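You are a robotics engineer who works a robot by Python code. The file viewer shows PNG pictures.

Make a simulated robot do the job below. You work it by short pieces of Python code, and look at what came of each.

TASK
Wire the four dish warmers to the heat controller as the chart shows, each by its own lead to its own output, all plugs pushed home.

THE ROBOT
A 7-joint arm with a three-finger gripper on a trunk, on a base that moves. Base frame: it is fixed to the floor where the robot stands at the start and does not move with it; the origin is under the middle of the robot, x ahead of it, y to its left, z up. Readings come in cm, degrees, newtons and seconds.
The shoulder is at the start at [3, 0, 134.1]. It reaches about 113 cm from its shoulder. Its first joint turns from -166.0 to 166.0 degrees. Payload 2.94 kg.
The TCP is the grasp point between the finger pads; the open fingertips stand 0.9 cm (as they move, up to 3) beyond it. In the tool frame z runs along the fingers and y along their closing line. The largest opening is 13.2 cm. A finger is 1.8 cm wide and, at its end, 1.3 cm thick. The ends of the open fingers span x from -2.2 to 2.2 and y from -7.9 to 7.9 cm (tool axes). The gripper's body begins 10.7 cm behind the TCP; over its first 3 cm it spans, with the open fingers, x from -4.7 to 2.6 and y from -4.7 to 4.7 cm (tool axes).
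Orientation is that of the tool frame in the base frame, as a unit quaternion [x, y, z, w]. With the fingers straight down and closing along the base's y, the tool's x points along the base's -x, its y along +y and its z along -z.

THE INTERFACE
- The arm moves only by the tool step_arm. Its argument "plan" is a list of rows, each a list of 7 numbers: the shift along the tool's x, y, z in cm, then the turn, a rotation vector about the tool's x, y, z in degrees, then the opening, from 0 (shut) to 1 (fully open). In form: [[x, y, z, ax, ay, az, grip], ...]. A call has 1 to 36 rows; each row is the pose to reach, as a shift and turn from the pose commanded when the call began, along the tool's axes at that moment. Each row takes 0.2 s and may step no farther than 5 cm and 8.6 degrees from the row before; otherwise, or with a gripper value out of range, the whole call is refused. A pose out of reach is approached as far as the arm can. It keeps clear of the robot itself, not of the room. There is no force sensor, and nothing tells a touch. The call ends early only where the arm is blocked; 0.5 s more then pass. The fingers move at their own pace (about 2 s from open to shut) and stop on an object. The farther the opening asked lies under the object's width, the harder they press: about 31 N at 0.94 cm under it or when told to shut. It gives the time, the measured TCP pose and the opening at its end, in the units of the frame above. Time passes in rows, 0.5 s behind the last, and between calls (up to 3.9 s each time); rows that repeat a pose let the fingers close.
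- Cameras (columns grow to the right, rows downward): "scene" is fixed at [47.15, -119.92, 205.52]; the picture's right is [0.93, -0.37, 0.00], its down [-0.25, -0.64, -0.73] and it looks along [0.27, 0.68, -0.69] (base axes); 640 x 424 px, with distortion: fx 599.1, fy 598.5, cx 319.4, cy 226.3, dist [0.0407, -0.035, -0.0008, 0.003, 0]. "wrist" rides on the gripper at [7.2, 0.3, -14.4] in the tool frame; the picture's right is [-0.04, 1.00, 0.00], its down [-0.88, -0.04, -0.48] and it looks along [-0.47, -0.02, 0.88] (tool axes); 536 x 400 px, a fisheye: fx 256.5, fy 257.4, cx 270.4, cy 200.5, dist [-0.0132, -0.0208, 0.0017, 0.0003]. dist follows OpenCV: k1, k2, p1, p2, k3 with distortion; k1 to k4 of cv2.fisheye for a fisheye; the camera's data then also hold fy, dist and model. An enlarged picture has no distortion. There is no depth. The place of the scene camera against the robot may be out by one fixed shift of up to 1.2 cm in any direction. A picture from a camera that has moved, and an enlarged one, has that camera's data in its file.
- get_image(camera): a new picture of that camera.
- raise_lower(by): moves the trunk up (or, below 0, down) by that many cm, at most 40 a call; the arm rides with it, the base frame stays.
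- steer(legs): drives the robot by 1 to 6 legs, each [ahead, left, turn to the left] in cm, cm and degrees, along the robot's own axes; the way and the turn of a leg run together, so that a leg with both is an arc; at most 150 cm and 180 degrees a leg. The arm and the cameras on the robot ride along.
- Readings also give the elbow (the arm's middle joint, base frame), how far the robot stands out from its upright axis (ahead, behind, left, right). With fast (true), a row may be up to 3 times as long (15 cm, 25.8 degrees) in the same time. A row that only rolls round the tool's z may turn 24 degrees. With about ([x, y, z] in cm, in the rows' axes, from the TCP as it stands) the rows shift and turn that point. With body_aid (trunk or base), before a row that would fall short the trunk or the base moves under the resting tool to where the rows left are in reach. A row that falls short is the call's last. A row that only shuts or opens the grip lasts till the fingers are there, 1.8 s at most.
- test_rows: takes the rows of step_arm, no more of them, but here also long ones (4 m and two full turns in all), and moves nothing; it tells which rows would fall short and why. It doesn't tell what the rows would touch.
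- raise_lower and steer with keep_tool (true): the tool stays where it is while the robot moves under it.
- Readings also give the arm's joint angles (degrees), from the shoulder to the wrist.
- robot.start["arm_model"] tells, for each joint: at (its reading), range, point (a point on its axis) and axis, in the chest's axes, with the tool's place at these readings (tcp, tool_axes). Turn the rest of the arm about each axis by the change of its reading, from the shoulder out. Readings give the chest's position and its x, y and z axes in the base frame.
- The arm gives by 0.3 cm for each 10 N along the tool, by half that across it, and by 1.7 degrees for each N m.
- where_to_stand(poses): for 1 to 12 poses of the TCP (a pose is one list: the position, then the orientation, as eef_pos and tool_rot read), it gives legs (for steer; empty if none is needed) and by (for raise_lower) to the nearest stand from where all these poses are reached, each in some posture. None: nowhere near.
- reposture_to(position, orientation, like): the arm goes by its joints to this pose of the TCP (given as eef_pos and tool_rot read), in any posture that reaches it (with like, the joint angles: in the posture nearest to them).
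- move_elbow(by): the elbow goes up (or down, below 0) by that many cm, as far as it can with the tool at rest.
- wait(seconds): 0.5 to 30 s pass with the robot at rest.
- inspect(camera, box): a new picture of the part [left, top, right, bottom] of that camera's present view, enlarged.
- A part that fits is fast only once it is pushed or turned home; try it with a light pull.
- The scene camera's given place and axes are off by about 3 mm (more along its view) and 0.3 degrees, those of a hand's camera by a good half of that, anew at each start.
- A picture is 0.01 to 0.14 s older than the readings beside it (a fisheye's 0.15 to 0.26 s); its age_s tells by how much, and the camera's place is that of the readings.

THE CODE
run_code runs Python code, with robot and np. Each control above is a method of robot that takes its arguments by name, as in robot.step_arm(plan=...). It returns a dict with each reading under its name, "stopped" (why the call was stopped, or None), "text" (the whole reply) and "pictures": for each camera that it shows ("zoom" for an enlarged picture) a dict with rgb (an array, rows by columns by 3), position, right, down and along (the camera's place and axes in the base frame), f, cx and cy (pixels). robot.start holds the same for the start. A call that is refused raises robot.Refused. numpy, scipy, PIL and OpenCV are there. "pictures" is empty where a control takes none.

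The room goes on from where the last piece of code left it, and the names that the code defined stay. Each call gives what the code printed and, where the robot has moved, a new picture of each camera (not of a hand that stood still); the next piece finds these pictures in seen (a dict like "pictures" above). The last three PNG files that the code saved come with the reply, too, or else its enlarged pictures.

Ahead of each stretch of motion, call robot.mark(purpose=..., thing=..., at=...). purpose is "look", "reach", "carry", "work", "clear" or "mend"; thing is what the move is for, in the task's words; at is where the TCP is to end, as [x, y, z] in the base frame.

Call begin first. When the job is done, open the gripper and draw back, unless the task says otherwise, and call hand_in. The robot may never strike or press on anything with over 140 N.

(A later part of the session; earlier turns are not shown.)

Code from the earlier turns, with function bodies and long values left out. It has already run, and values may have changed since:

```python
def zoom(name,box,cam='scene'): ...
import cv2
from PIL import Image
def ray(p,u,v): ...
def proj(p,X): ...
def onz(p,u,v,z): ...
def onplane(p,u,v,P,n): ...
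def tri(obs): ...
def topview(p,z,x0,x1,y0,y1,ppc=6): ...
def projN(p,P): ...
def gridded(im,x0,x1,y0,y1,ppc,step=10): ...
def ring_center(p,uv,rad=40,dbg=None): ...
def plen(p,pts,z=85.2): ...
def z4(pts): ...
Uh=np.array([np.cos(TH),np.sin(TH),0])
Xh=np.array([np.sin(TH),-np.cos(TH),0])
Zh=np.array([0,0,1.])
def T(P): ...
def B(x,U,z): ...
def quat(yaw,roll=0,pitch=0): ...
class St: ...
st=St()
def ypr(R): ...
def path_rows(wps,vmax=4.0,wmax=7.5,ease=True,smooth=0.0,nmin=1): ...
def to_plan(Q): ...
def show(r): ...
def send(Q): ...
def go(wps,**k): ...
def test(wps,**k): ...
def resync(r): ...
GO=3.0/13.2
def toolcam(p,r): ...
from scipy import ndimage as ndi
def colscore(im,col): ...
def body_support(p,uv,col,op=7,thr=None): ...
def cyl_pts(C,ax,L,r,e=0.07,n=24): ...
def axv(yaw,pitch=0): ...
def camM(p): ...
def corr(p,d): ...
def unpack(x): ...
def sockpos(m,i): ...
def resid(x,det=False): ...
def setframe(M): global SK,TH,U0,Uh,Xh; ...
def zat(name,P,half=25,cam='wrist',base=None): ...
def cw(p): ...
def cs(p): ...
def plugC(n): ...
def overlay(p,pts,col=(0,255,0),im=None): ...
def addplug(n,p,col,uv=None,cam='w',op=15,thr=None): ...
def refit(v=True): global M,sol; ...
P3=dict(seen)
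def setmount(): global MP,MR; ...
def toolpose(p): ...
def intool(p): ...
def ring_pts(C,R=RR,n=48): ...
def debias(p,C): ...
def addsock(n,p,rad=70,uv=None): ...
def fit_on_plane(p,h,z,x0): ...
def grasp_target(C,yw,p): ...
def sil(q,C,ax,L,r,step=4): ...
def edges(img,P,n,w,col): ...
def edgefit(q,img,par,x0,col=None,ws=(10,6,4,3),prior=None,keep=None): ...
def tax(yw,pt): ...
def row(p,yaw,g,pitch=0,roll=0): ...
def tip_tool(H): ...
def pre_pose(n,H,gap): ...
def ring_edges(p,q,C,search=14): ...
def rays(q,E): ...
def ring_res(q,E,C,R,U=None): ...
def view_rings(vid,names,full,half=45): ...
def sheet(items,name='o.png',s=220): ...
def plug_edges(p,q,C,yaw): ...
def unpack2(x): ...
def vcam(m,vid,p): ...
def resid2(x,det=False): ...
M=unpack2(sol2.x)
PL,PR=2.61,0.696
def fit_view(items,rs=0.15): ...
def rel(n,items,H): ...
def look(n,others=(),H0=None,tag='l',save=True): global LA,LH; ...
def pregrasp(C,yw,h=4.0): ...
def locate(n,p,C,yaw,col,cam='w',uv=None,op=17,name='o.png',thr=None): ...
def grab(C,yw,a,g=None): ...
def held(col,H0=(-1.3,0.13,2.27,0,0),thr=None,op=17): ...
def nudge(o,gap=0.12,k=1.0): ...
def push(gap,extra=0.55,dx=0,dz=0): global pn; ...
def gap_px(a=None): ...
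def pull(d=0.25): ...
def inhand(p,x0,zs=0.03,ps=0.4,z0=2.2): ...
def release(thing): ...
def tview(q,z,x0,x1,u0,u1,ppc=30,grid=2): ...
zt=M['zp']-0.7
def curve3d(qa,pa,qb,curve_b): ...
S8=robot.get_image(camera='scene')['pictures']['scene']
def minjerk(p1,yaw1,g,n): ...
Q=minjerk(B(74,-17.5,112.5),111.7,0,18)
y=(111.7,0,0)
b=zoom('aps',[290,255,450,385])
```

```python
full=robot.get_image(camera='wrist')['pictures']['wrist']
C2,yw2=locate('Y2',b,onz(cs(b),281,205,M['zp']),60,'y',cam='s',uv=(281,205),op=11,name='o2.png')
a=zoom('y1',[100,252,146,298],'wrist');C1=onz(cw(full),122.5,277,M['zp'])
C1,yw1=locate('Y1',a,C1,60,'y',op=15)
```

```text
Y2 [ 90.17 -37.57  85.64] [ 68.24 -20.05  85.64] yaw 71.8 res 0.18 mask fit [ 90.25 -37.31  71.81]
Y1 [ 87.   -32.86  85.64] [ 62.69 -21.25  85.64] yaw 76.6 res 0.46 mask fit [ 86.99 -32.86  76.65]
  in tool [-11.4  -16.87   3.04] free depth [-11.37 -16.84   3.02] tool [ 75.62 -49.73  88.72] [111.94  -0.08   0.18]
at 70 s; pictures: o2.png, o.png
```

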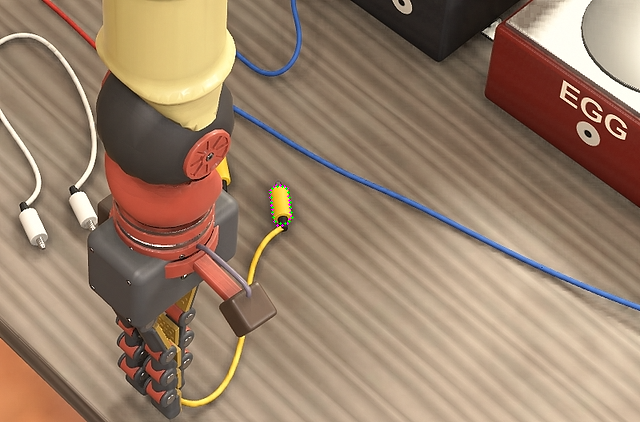

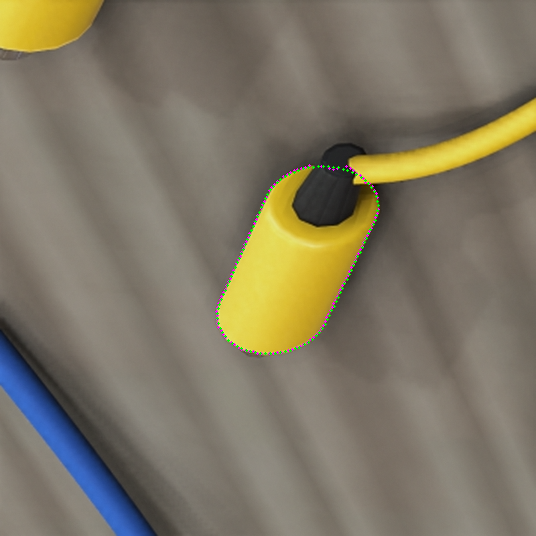

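```python
a=zoom('yy',[85,125,265,305],'wrist')
def fingers_on(im,C,yw,x0,u1,ppc,op=3.0,GPx=-1.0,col=(255,0,255)):
    R=quat(yw);tp=C-R.apply([GPx,0.15,2.3])
    for xa,xb,ya,yb in((0.5,2.3,op/2,op/2+1.3),(-2.1,-0.3,op/2,op/2+1.3),(-0.8,1.0,-op/2-1.3,-op/2)):
        P=[T(tp+R.apply([x,y+0.15,2.3])) for x,y in((xa,ya),(xb,ya),(xb,yb),(xa,yb))]
        cv2.polylines(im,[np.array([[(p[0]-x0)*ppc,(u1-p[1])*ppc] for p in P]).astype(np.int32)],True,col,1)
    return im
im=tview(cw(a),zt+0.4,54,82,-41,-14,ppc=28);fingers_on(im,C1,yw1,54,-14,28);fingers_on(im,C2,yw2,54,-14,28,col=(0,255,0));Image.fromarray(im).save('o.png')
```

```text
at 70 s; pictures: o.png
```

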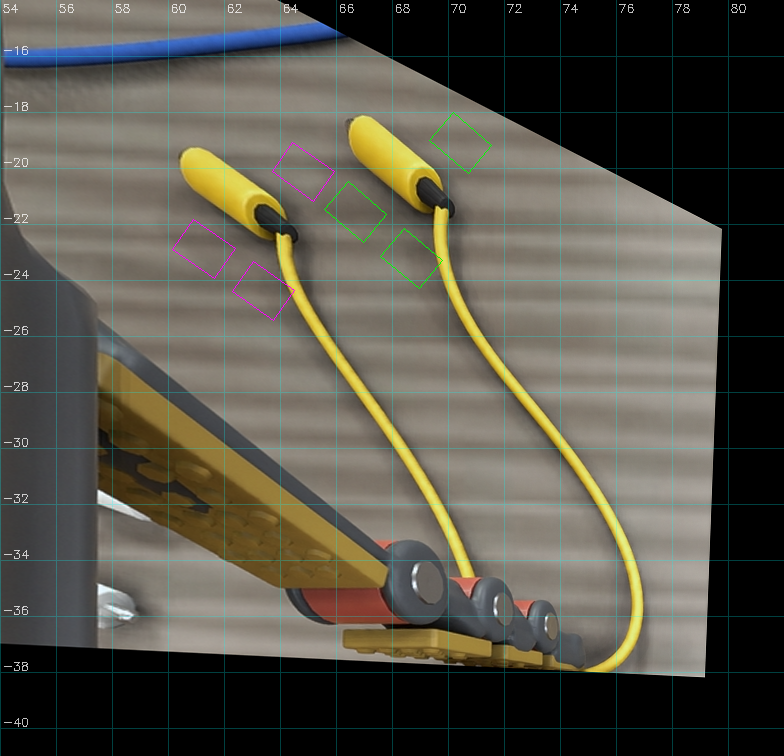

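```python
G4=4.0/13.2
robot.mark(purpose='clear',thing='yellow lead',at=[float(v) for v in st.p+Zh*3])
r=send(np.array([row(st.p,st.yaw,2.2/13.2)]))
tg=pregrasp(C1,yw1)
robot.mark(purpose='reach',thing='yellow lead plug',at=[float(v) for v in tg-Zh*4])
r=go([(st.p+Zh*3.0+Uh*0.3,(110,0,0),2.6/13.2),(B(68.5,-28.5,93.3),(92,0,0),G4),(tg,(yw1,0,0),G4)],vmax=3.5)
a=zoom('pg',[215,110,325,220],'wrist');C1,yw1=locate('Y1',a,C1,yw1,'y')
```

```text
t 71.0 pos [75.53, -49.82, 88.73] T [ 74.21 -38.18  88.73] ypr [111.92   0.03   0.25] w 2.26 stopped None 
  joints [-1.6, 16.1, 59.7, 103.4, 3.2, 0.9, -93.0] err [-0.09 -0.26 -0.17]
t 73.4 pos [86.95, -33.81, 91.85] T [ 63.55 -21.65  91.85] ypr [76.51  0.    0.  ] w 3.97 stopped None 
  joints [-13.2, 26.3, 48.9, 84.0, 0.3, 20.7, -43.1] err [ 0.04  0.06 -0.11]
Y1 [ 87.03 -32.66  85.64] [ 62.51 -21.15  85.64] yaw 75.4 res 0.29 mask fit [ 87.03 -32.66  75.22]
  in tool [-1.    0.3   6.26] free depth [-0.94  0.3   6.11] tool [ 87.1  -33.71  91.9 ] [76.69 -0.    0.08]
at 73 s; pictures: scene, wrist, o.png
```

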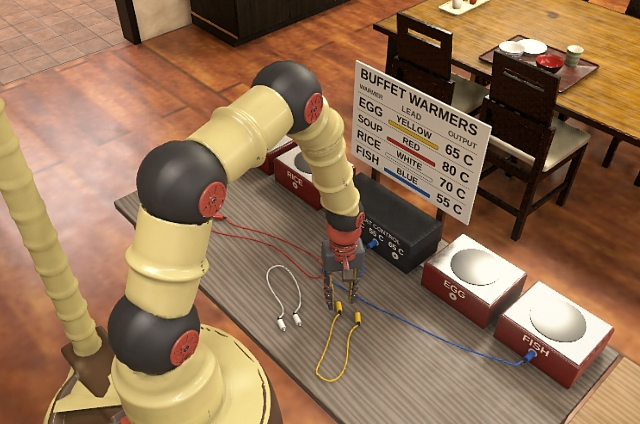

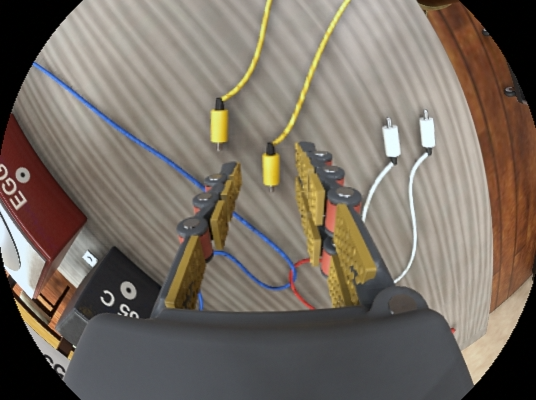

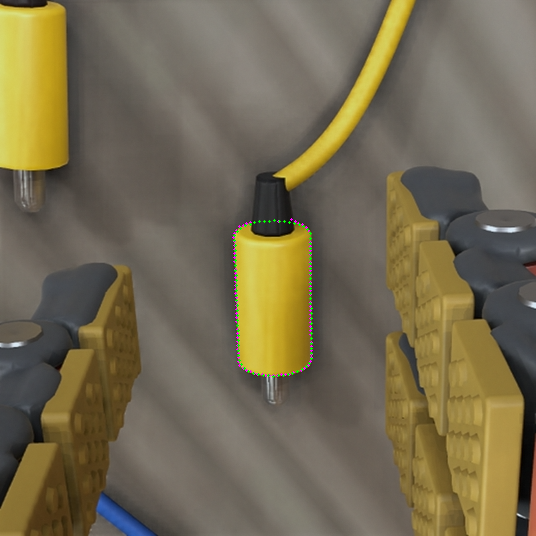

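```python
GP=np.array([-1.05,0.15,2.42])
r=grab(C1,yw1,a)
def held(col,H0=(-1.2,0.13,2.25,0,0),thr=None,op=17,mask=True):
    a=zoom('h',[220,140,320,240],'wrist');q=intool(a);best=None
    g=ndi.gaussian_filter(a['rgb'].astype(float),(0.8,0.8,0))
    for xx in np.arange(-1.9,-0.6,0.025):
        P,n=sil(q,np.array([xx,H0[1],H0[2]]),tax(-0.5,0.5),PL,PR);k=abs(n[:,1])>0.6;P,n=P[k],n[k]
        sm=lambda X:np.stack([ndi.map_coordinates(g[...,c],[X[:,1],X[:,0]],order=1) for c in range(3)],1)
        s=np.sqrt(np.linalg.norm(sm(P-2*n)-sm(P+2*n),axis=1)).mean()
        if best is None or s>best[0]: best=(s,xx)
    x,e,im=edgefit(q,a['rgb'],lambda x:(x[:3],tax(x[3],0.5),PL,PR),[best[1],H0[1],H0[2],-0.5],ws=(7,5,3),prior=lambda x:np.array([(x[2]-H0[2])/0.02]))
    print('held',x,round(e,2),best);Image.fromarray(cv2.resize(np.hstack([a['rgb'][60:480,150:390],im[60:480,150:390]]),None,fx=1.6,fy=1.6,interpolation=cv2.INTER_CUBIC)).save('o.png');return np.r_[x,0.5]
H=held('y')
```

```text
t 75.7 pos [86.76, -33.76, 87.92] T [ 63.44 -21.81  87.92] ypr [75.46 -0.14  0.18] w 1.38 stopped None 
  joints [-13.3, 30.8, 50.0, 81.2, 0.7, 17.8, -42.2] err [ 0.04  0.12 -0.2 ]
held [-0.84  0.13  2.24 -0.13] 0.58 (np.float64(7.77094924075188), np.float64(-0.8500000000000036))
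at 76 s; pictures: scene, wrist, o.png
```

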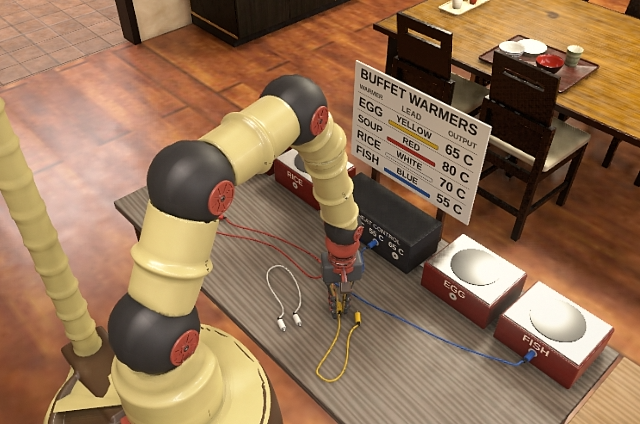

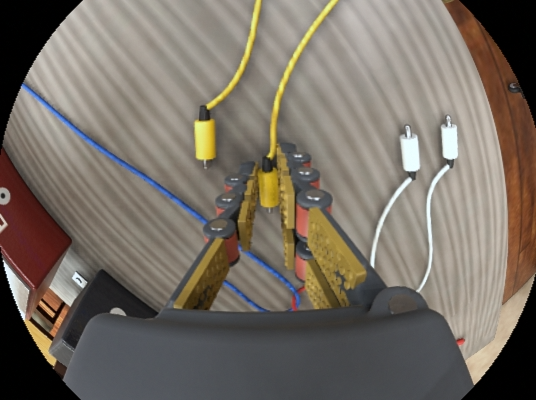

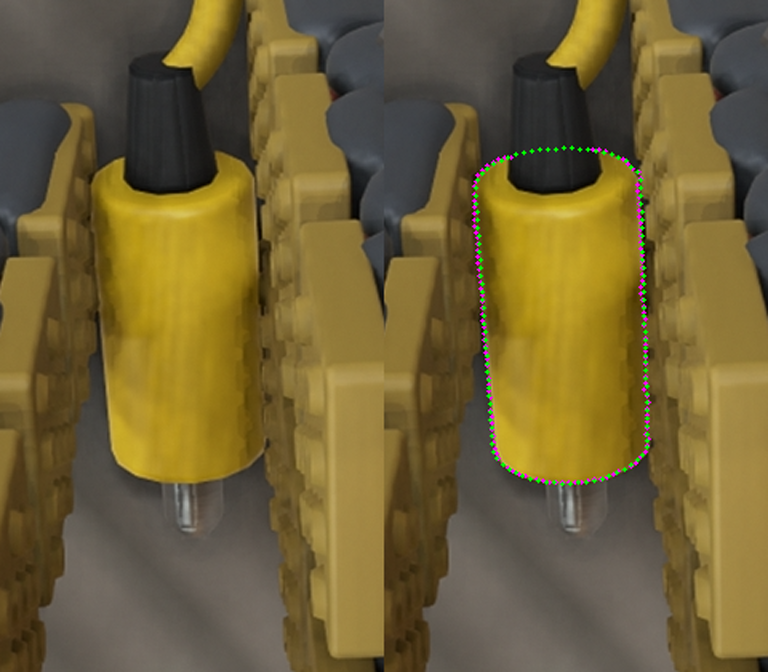

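```python
robot.mark(purpose='mend',thing='grip on the yellow plug',at=[float(v) for v in st.p+st.R.apply([0.38,0,0])])
p1=st.p+st.R.apply([0.38,0,0]);g=1.9/13.2
r=send(np.array([row(st.p,st.yaw,g),row(p1,st.yaw,g),row(p1,st.yaw,g),row(p1,st.yaw,0)]))
H=held('y')
```

```text
t 78.1 pos [86.66, -34.25, 87.85] T [ 63.86 -22.08  87.85] ypr [75.46 -0.05  0.25] w 1.38 stopped None 
  joints [-13.0, 30.5, 50.1, 81.6, 0.6, 17.7, -42.3] err [ 0.04 -0.01 -0.27]
held [-1.31  0.13  2.25 -0.51] 0.46 (np.float64(7.956098266161612), np.float64(-1.325000000000002))
at 78 s; pictures: scene, wrist, o.png
```

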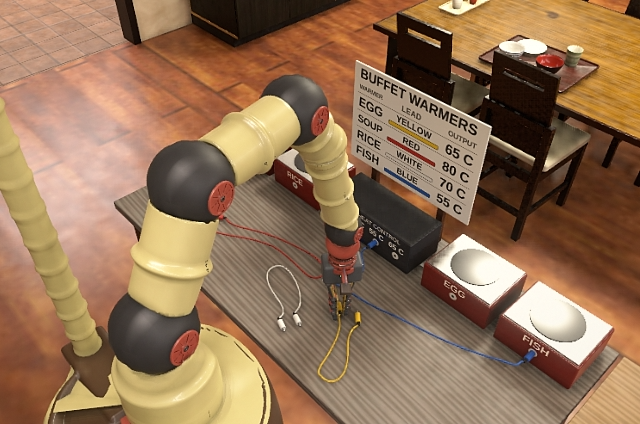

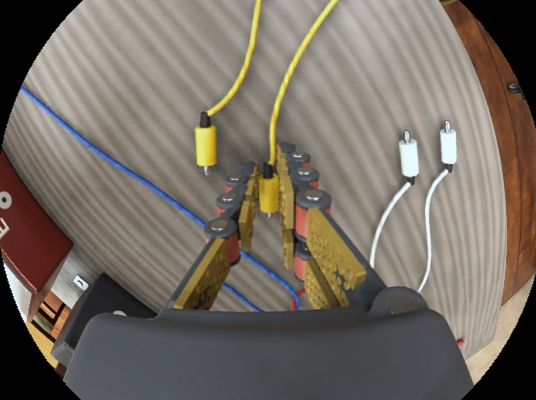

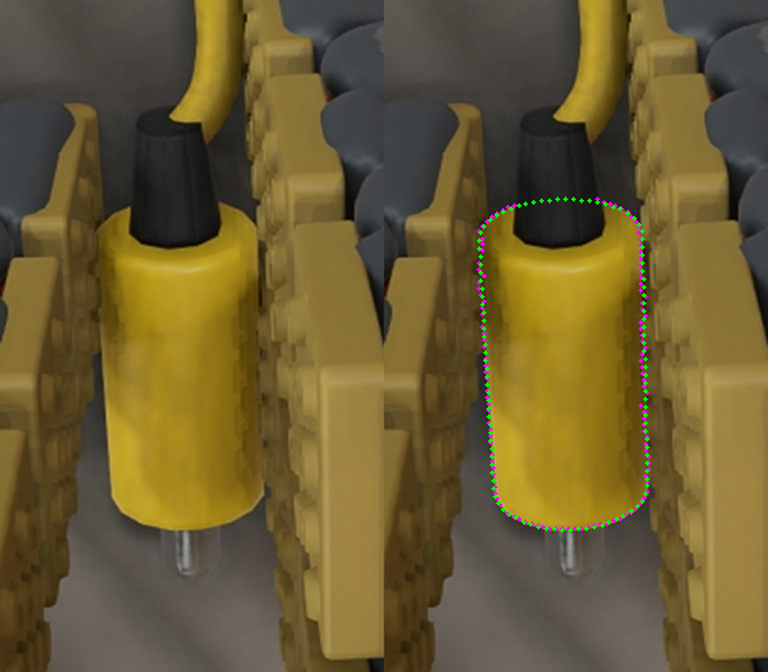

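```python
GP=np.array([-1.2,0.15,2.42])
tg,ty=pre_pose('65',H,0.9);tg=tg+Zh*0.1
robot.mark(purpose='carry',thing='yellow lead plug to output 65 C',at=[float(v) for v in tg])
r=go([(B(63.6,-20.5,90.8),(70,0,0),0),(B(62.6,-10,91.9),(32,0,0),0),(tg,(ty,0,0),0)],vmax=3.2)
o,ang=look('65',['80','EGG'])
```

```text
t 80.6 pos [102.24, -26.11, 91.55] T [62.05 -4.59 91.55] ypr [21.9  -0.27  0.18] w 1.38 stopped None 
  joints [-11.4, 46.8, 35.1, 59.8, 0.3, 37.5, 9.8] err [-0.3   0.28  0.11]
in hand [-1.32  0.13  2.25 -0.5   0.5 ] 0.5
65 tip - socket (right, in, up) [-0.23 -0.68  0.09] axis off (right, up) [0.28 0.95] view corr [ 0.06  0.19  0.11 -0.08  0.05  0.06] res 0.2
at 81 s; pictures: scene, wrist, o.png
```

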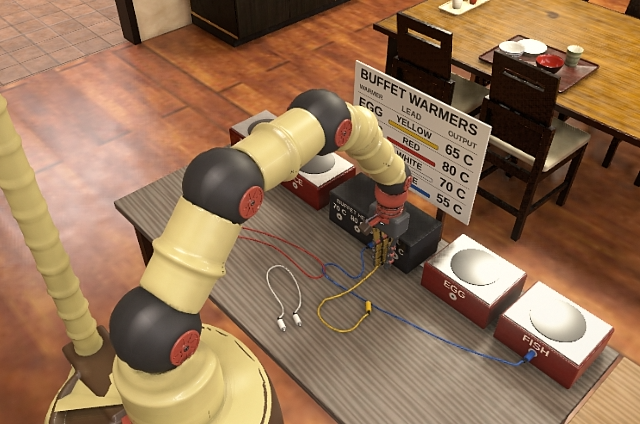

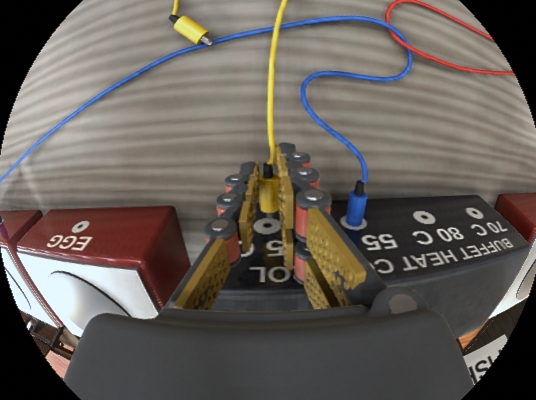

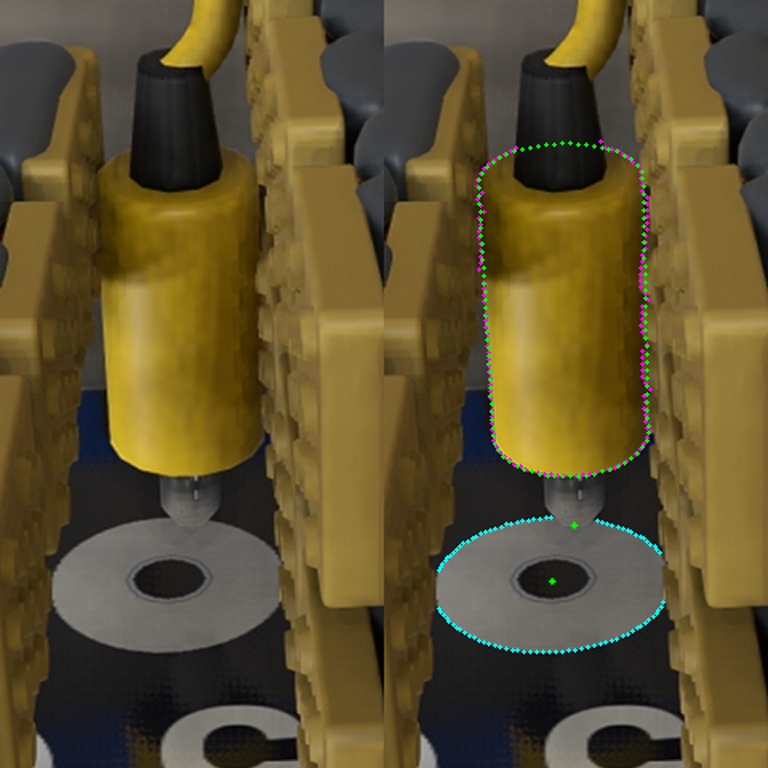

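```python
H=LH.copy()
robot.mark(purpose='work',thing='push yellow plug into output 65 C',at=[float(v) for v in st.p+Uh*1.6])
r=nudge(o,k=0.8);o,ang=look('65',['80','EGG'])
```

```text
t 81.6 pos [103.05, -26.1, 91.4] T [62.34 -3.84 91.4 ] ypr [21.9  -0.02  0.11] w 1.38 stopped None 
  joints [-11.0, 48.0, 34.4, 58.7, 0.2, 38.5, 9.5] err [-0.08  0.26  0.04]
in hand [-1.32  0.13  2.24 -0.5   0.5 ] 0.51
65 tip - socket (right, in, up) [ 0.08 -0.11 -0.15] axis off (right, up) [0.22 1.02] view corr [-0.13 -0.    0.28 -0.37  0.06 -0.02] res 0.17
at 82 s; pictures: scene, wrist, o.png
```

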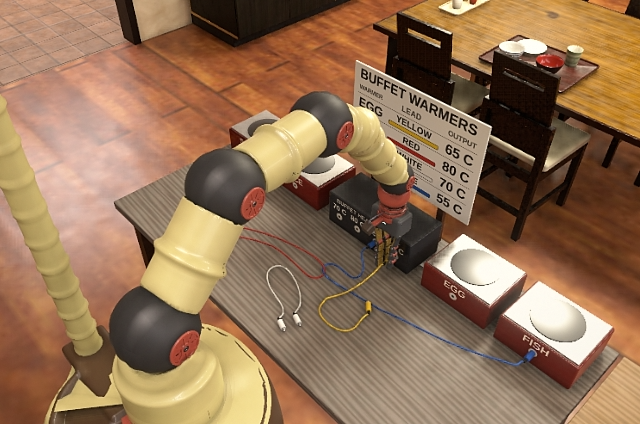

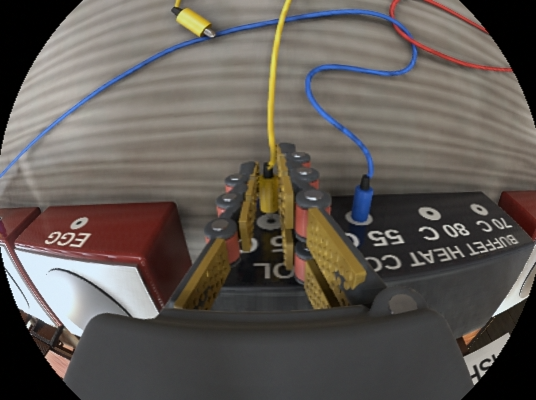

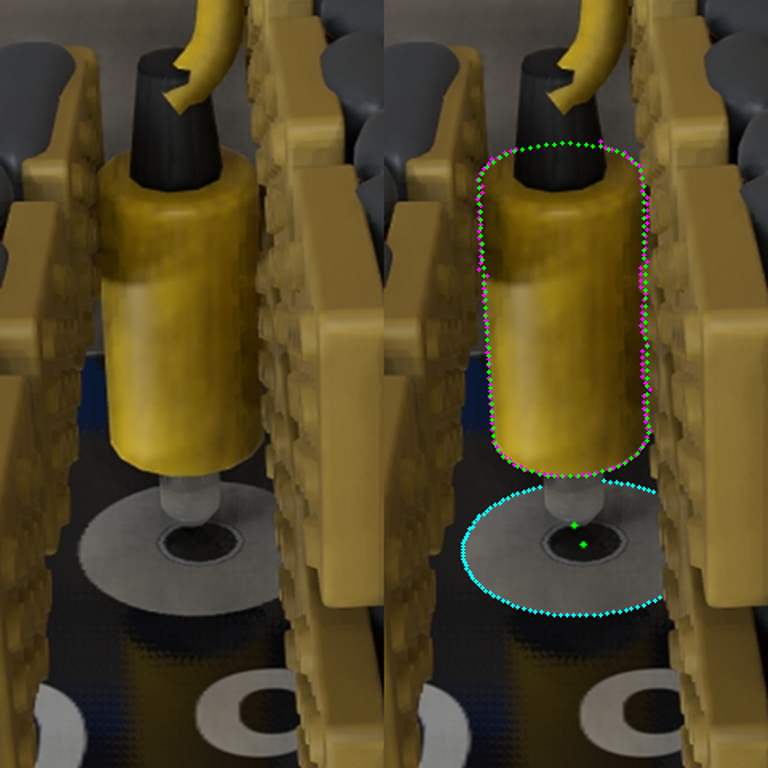

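```python
o,ang=look('65',['80','EGG'])
```

```text
in hand [-1.32  0.13  2.24 -0.49  0.5 ] 0.52
65 tip - socket (right, in, up) [ 0.08 -0.11 -0.15] axis off (right, up) [0.21 1.02] view corr [-0.13 -0.    0.28 -0.37  0.06 -0.02] res 0.17
at 82 s; pictures: o.png
```

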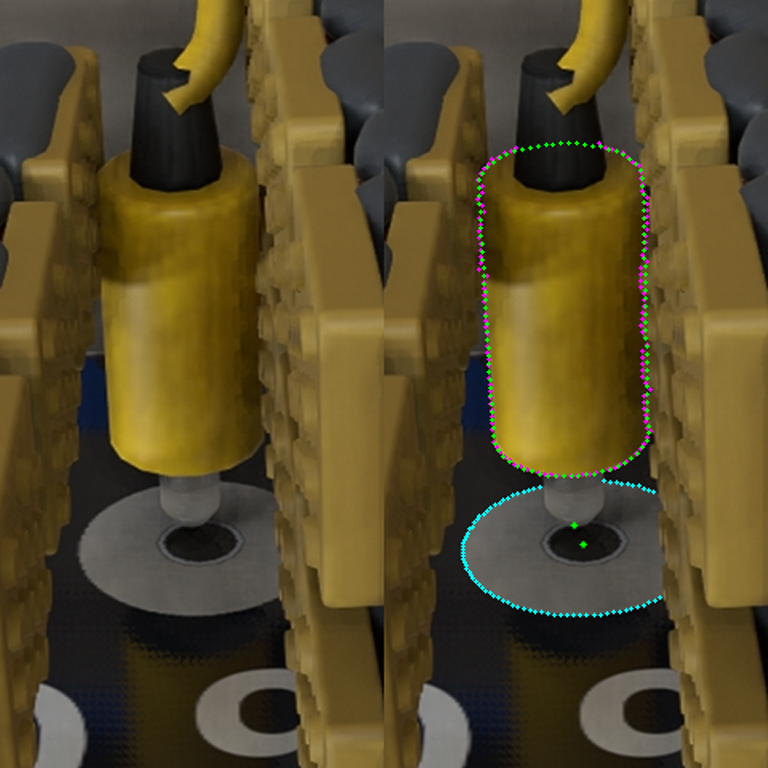

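```python
r=robot.wait(seconds=0.6);show(r);o,ang=look('65',['80','EGG'])
```

```text
t 82.2 pos [103.06, -26.09, 91.39] T [62.34 -3.82 91.39] ypr [21.9  -0.02  0.11] w 1.38 stopped None 
  joints [-11.0, 48.1, 34.4, 58.6, 0.2, 38.5, 9.5] err [-0.07  0.27  0.03]
in hand [-1.32  0.13  2.24 -0.51  0.5 ] 0.52
65 tip - socket (right, in, up) [ 0.07 -0.09 -0.07] axis off (right, up) [0.23 0.89] view corr [-0.11  0.09  0.2  -0.27  0.   -0.05] res 0.17
at 82 s; pictures: scene, wrist, o.png
```

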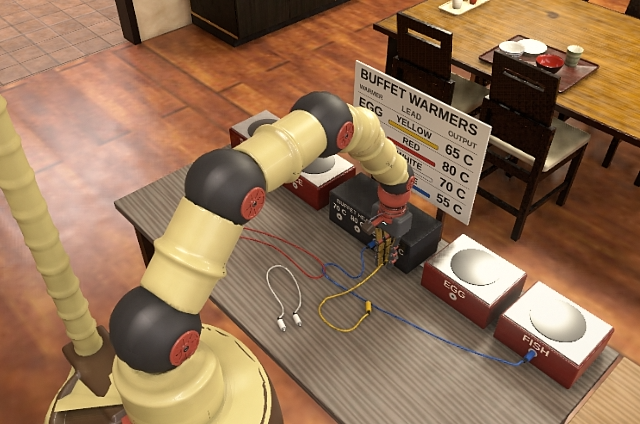

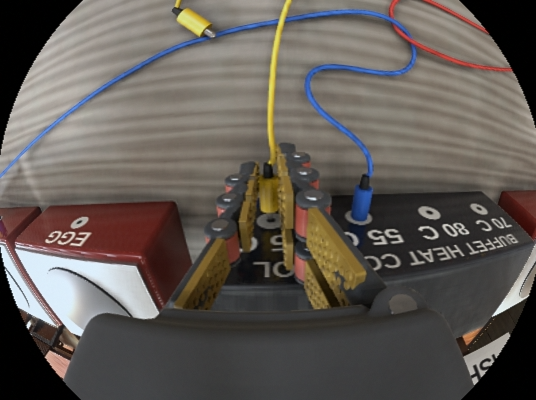

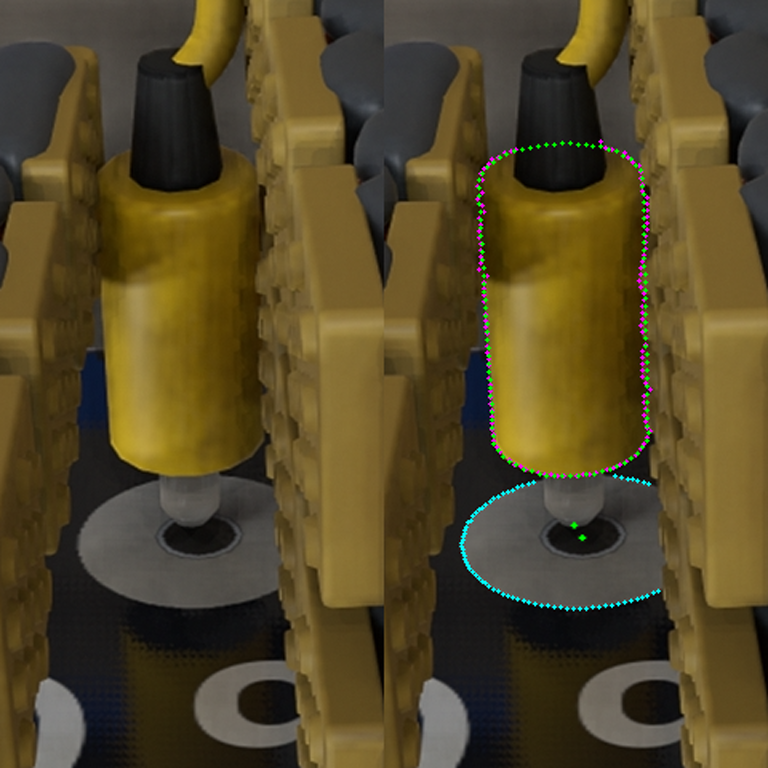

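```python
r=push(0.09,extra=0.6,dx=-0.06,dz=0.06);o,ang=look('65',['80','EGG']);gap_px()
```

```text
t 83.5 pos [103.98, -25.71, 91.29] T [62.32 -2.83 91.29] ypr [22.26  0.67  0.13] w 1.38 stopped None 
  joints [-10.8, 50.8, 32.4, 55.8, 0.6, 41.3, 8.7] err [-0.66 -0.02 -0.13]
in hand [-1.27  0.13  2.13 -1.11  0.5 ] 0.68
65 tip - socket (right, in, up) [-0.01  0.79  0.07] axis off (right, up) [0.69 0.4 ] view corr [ 0.04 -0.12  0.12 -0.47 -0.08  0.06] res 0.11
rim at 338.3 ring edge 362.1 gap px 23.8
at 84 s; pictures: scene, wrist, o.png
```

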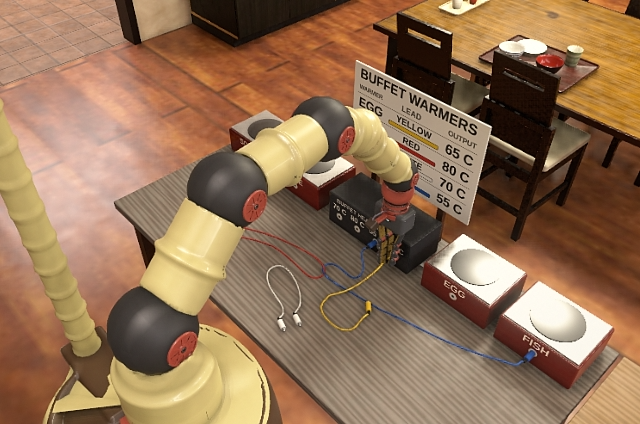

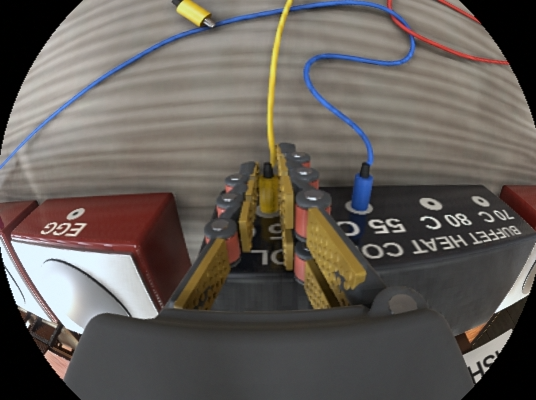

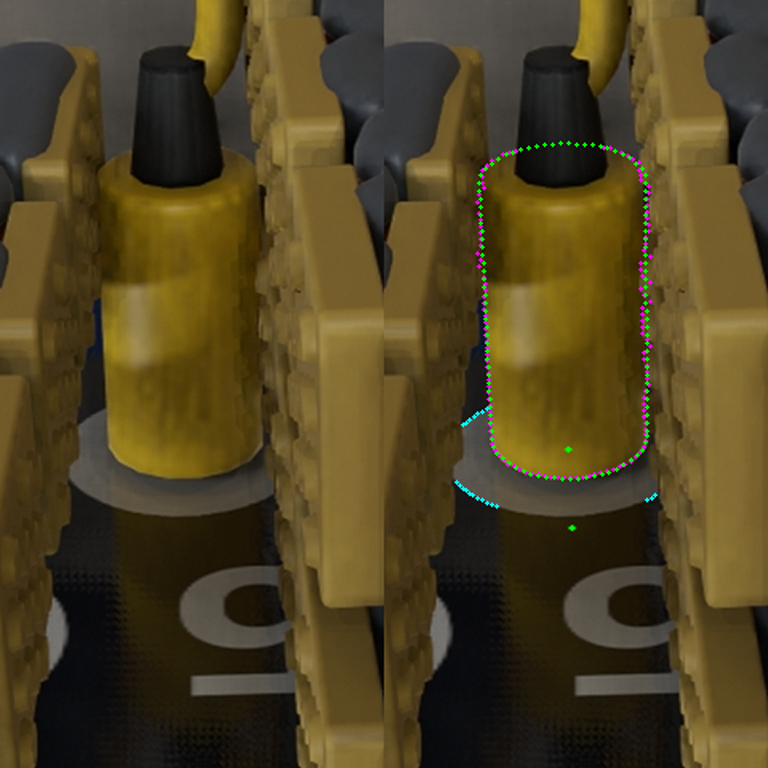

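```python
r=send(np.array([row(st.p+Uh*0.15,st.yaw,0),row(st.p+Uh*0.25,st.yaw,0)]));o,ang=look('65',['80','EGG']);gap_px()
```

```text
t 84.0 pos [103.99, -25.71, 91.29] T [62.33 -2.82 91.29] ypr [22.15  0.79  0.15] w 1.38 stopped None 
  joints [-10.7, 51.2, 32.2, 55.4, 0.7, 41.7, 8.6] err [-0.88 -0.11 -0.13]
in hand [-1.25  0.13  2.09 -0.52  0.5 ] 0.51
65 tip - socket (right, in, up) [-0.02  0.88  0.09] axis off (right, up) [ 0.02 -0.  ] view corr [-0.07  0.04  0.08 -0.34 -0.07  0.01] res 0.08
rim at 338.3 ring edge 354.8 gap px 16.4
at 84 s; pictures: scene, wrist, o.png
```

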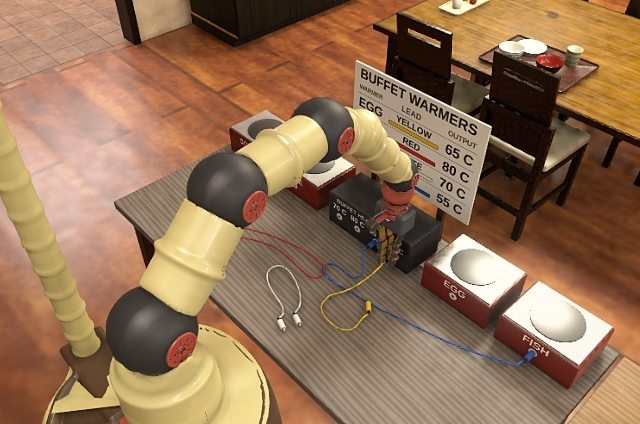

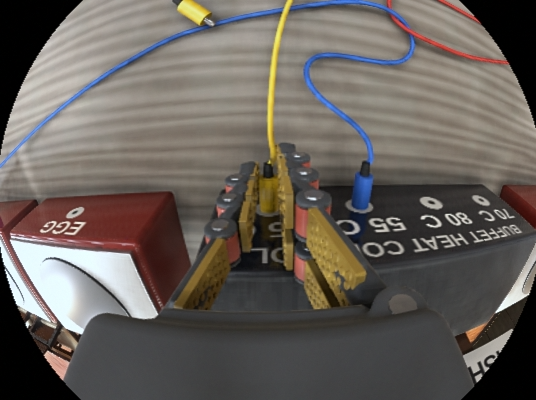

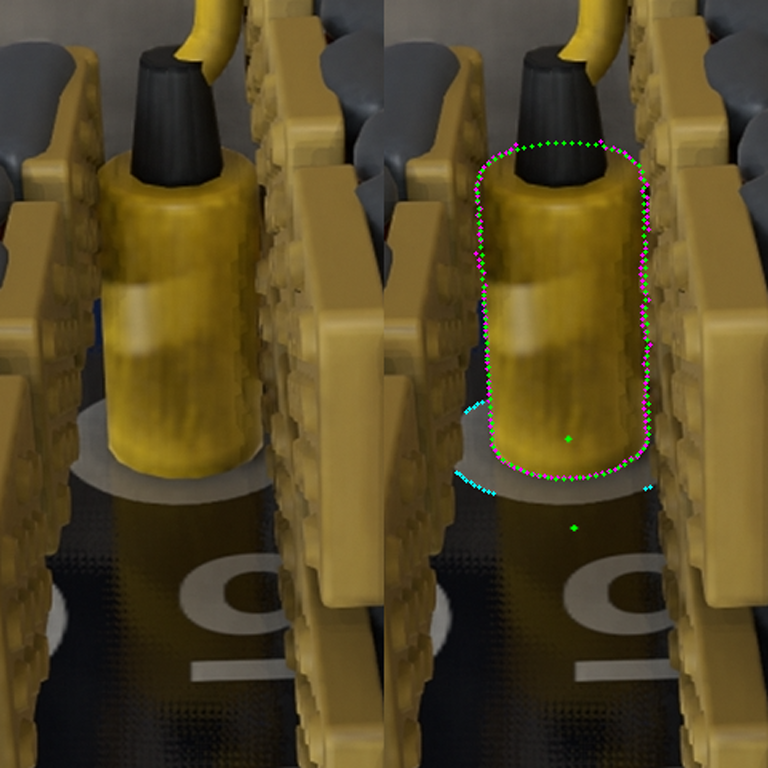

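```python
r=pull(0.27);robot.wait(seconds=0.5);o,ang=look('65',['80','EGG']);gap_px()
b=zoom('aps',[305,270,411,340]);C2=onz(cs(b),*proj(cs(b),onz(cs(P3['scene']),368,307,M['zp'])),M['zp'])
C2,yw2=locate('Y2',b,C2,70,'y',cam='s',op=13,name='o2.png')
im=tview(cs(b),zt+0.4,58,80,-26,-8,ppc=30);fingers_on(im,C2,yw2,58,-8,30,op=3.0,GPx=-1.2);Image.fromarray(im).save('o3.png')
```

```text
t 84.8 pos [103.96, -25.73, 91.25] T [62.33 -2.86 91.25] ypr [22.26 -0.04  0.22] w 1.38 stopped None 
  joints [-10.8, 49.3, 33.4, 57.2, 0.6, 39.6, 8.7] err [ 0.13  0.29 -0.17]
in hand [-1.25  0.13  2.09 -0.51  0.5 ] 0.5
65 tip - socket (right, in, up) [-0.02  0.88  0.1 ] axis off (right, up) [0.03 0.86] view corr [-0.04  0.22  0.16 -0.15  0.02 -0.04] res 0.1
rim at 338.3 ring edge 356.2 gap px 17.9
Y2 [ 94.08 -35.36  85.64] [ 67.63 -15.6   85.64] yaw 67.4 res 0.37 mask fit [ 94.12 -35.22  67.38]
at 85 s; pictures: scene, wrist, o.png, o2.png, o3.png
```

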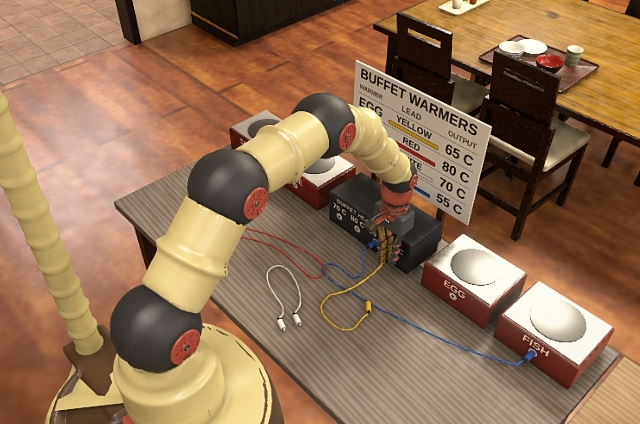

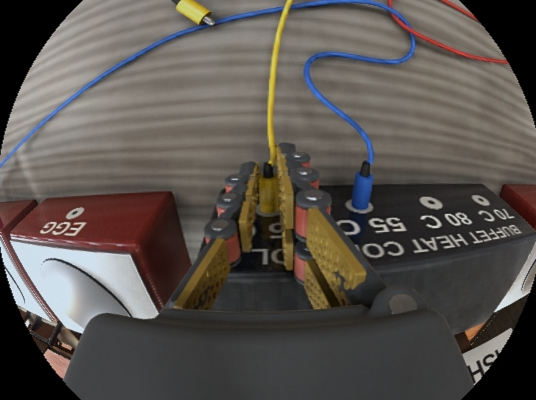

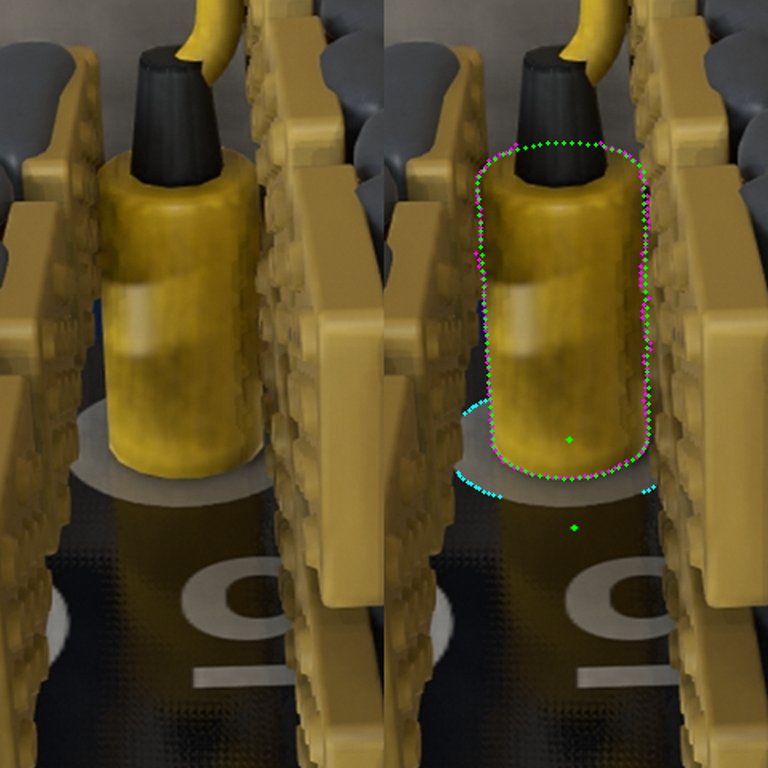

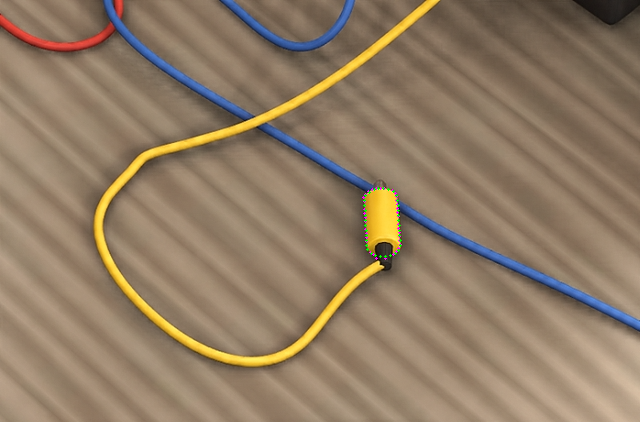

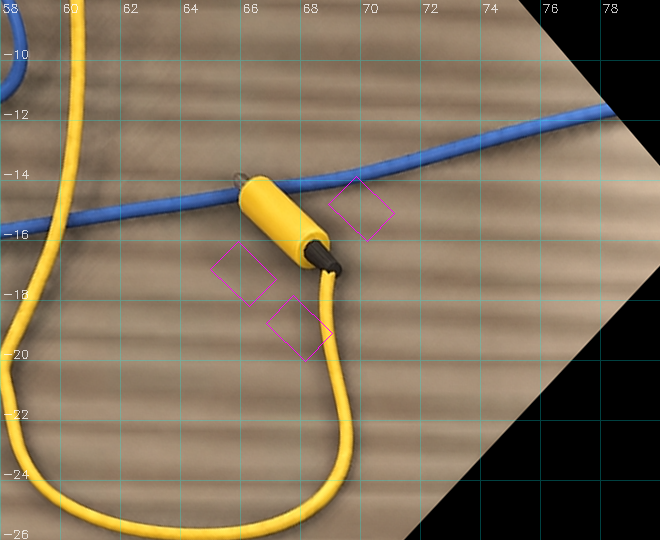

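```python
release('yellow plug in output 65 C')
G32=3.2/13.2
tg=pregrasp(C2,yw2)+quat(yw2).apply([0,0.5,0])
robot.mark(purpose='reach',thing='other yellow plug',at=[float(v) for v in tg-Zh*4])
r=go([(pn+Zh*3.2-Uh*0.5,(22,0,0),GO),(B(66,-10.5,95.0),(45,0,0),G32),(tg,(yw2,0,0),G32)],vmax=3.5);robot.wait(seconds=0.5)
a=zoom('pg',[210,110,320,220],'wrist');C2,yw2=locate('Y2',a,C2,yw2,'y')
im=tview(cw(a),zt+0.3,62,74,-22,-11,ppc=45);Cx=C2+quat(yw2).apply([0,0.55,0]);fingers_on(im,Cx,yw2,62,-11,45,op=3.2,GPx=-1.2);Image.fromarray(im).save('o3.png')
```

```text
t 86.6 pos [104.09, -25.95, 91.3] T [62.59 -2.82 91.3 ] ypr [21.68 -0.13  0.09] w 3.03 stopped None 
  joints [-10.8, 49.5, 33.3, 57.0, 0.4, 39.7, 9.5] err [ 0.01 -0.03 -0.12]
t 88.7 pos [93.22, -35.98, 92.06] T [ 67.89 -16.62  92.06] ypr [67.57 -0.1  -0.06] w 3.12 stopped None 
  joints [-7.6, 30.7, 45.5, 78.9, 0.4, 24.5, -39.6] err [-0.07  0.35  0.  ]
Y2 [ 93.8  -35.38  85.64] [ 67.55 -15.86  85.64] yaw 68.1 res 0.04 mask fit [ 93.8  -35.38  68.09]
  in tool [-0.75 -0.18  6.43] free depth [-0.72 -0.18  6.35] tool [ 93.34 -36.03  92.07] [67.44 -0.15  0.03]
at 89 s; pictures: scene, wrist, o.png, o3.png
```

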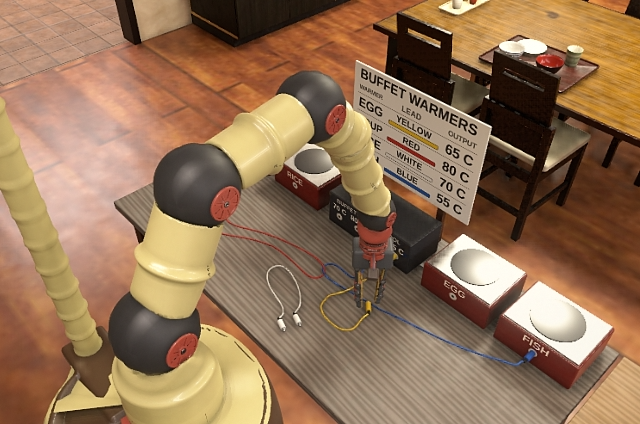

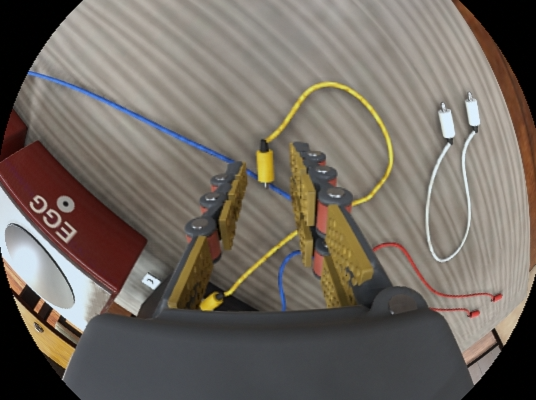

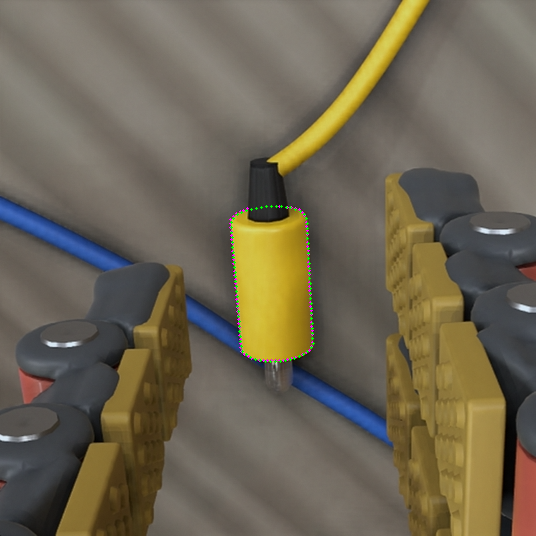

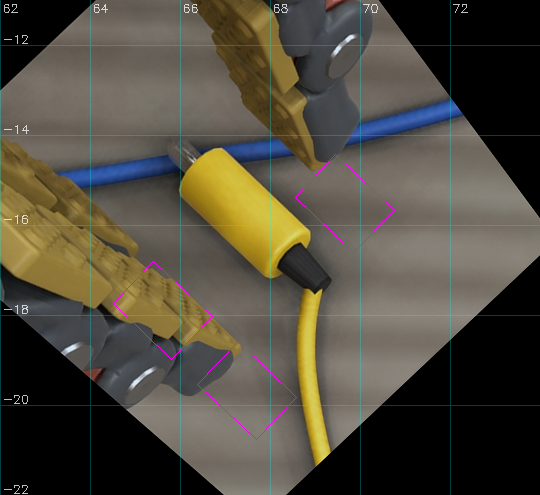

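```python
xx,e,_=edgefit(cw(a),a['rgb'],lambda y:(y[:3],axv(y[3],y[4]),PL,PR),np.r_[C2,yw2,0],ws=(4,3));print(xx,e)
def grab2(C,yw,a,off=0.5):
    g=st.g;tg,ty=grasp_target(C,yw,a);o=quat(ty).apply([0,off,0])
    Q=path_rows([(tg+o,(ty,0,0),g)],vmax=2.0)
    w0=g*13.2
    return send(np.vstack([Q,row(tg+o,ty,(w0-0.7)/13.2),row(tg+o*0.55,ty,(w0-1.4)/13.2),row(tg+o*0.1,ty,0),row(tg,ty,0),row(tg,ty,0),row(tg,ty,0)]))
if abs(xx[4])<5:
    r=grab2(C2,yw2,a);H=held('y')
```

```text
[ 93.78 -35.41  85.72  68.08   0.04] 0.05155427688927716
t 91.9 pos [93.41, -36.77, 88.09] T [ 68.69 -16.74  88.09] ypr [67.82 -0.22  0.13] w 1.33 stopped None 
  joints [-6.9, 34.9, 46.4, 76.4, 0.8, 21.9, -41.1] err [-0.04  0.09  0.04]
held [-1.9   0.12  2.33 -0.42] 0.5 (np.float64(8.31886778100532), np.float64(-1.85))
at 92 s; pictures: scene, wrist, o.png
```

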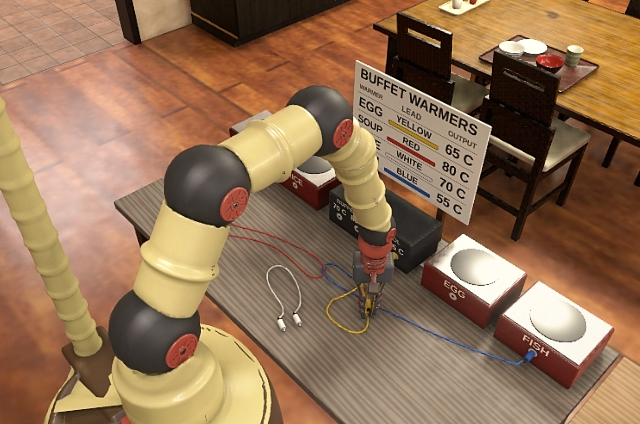

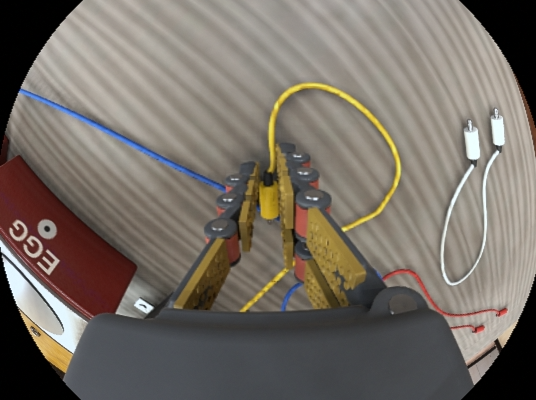

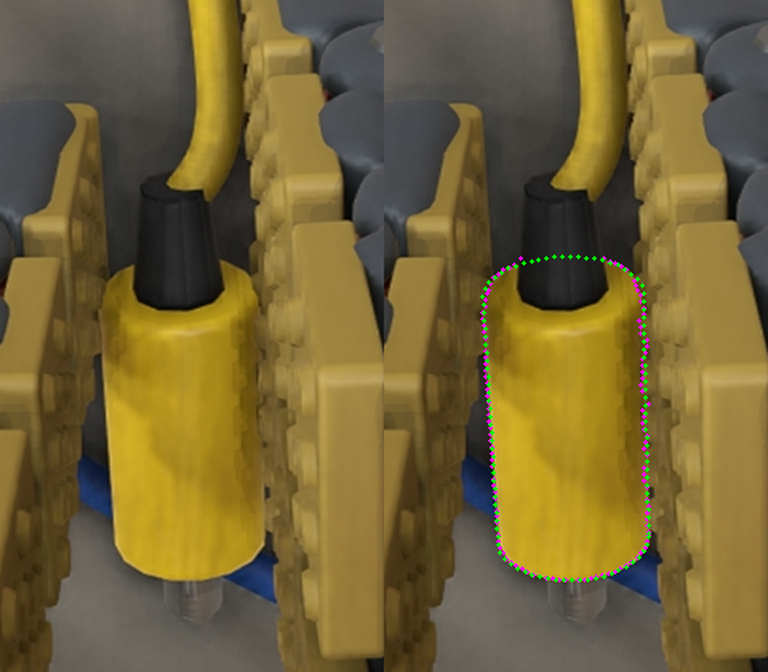

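```python
p1=st.p+st.R.apply([-0.6,0,0.05]);g=1.85/13.2
robot.mark(purpose='mend',thing='grip on the yellow plug',at=[float(v) for v in p1])
r=send(np.array([row(st.p,st.yaw,g),row(p1,st.yaw,g),row(p1,st.yaw,g),row(p1,st.yaw,0)]))
H=held('y',H0=(-1.2,0.13,2.28,0,0))
```

```text
t 94.3 pos [93.62, -36.19, 87.92] T [ 68.23 -16.33  87.92] ypr [67.98 -0.06  0.1 ] w 1.33 stopped None 
  joints [-7.4, 35.6, 46.0, 75.7, 0.4, 22.4, -40.4] err [-0.05  0.11 -0.08]
held [-1.33  0.13  2.28 -0.46] 0.3 (np.float64(8.232577548479286), np.float64(-1.325000000000002))
at 94 s; pictures: scene, wrist, o.png
```

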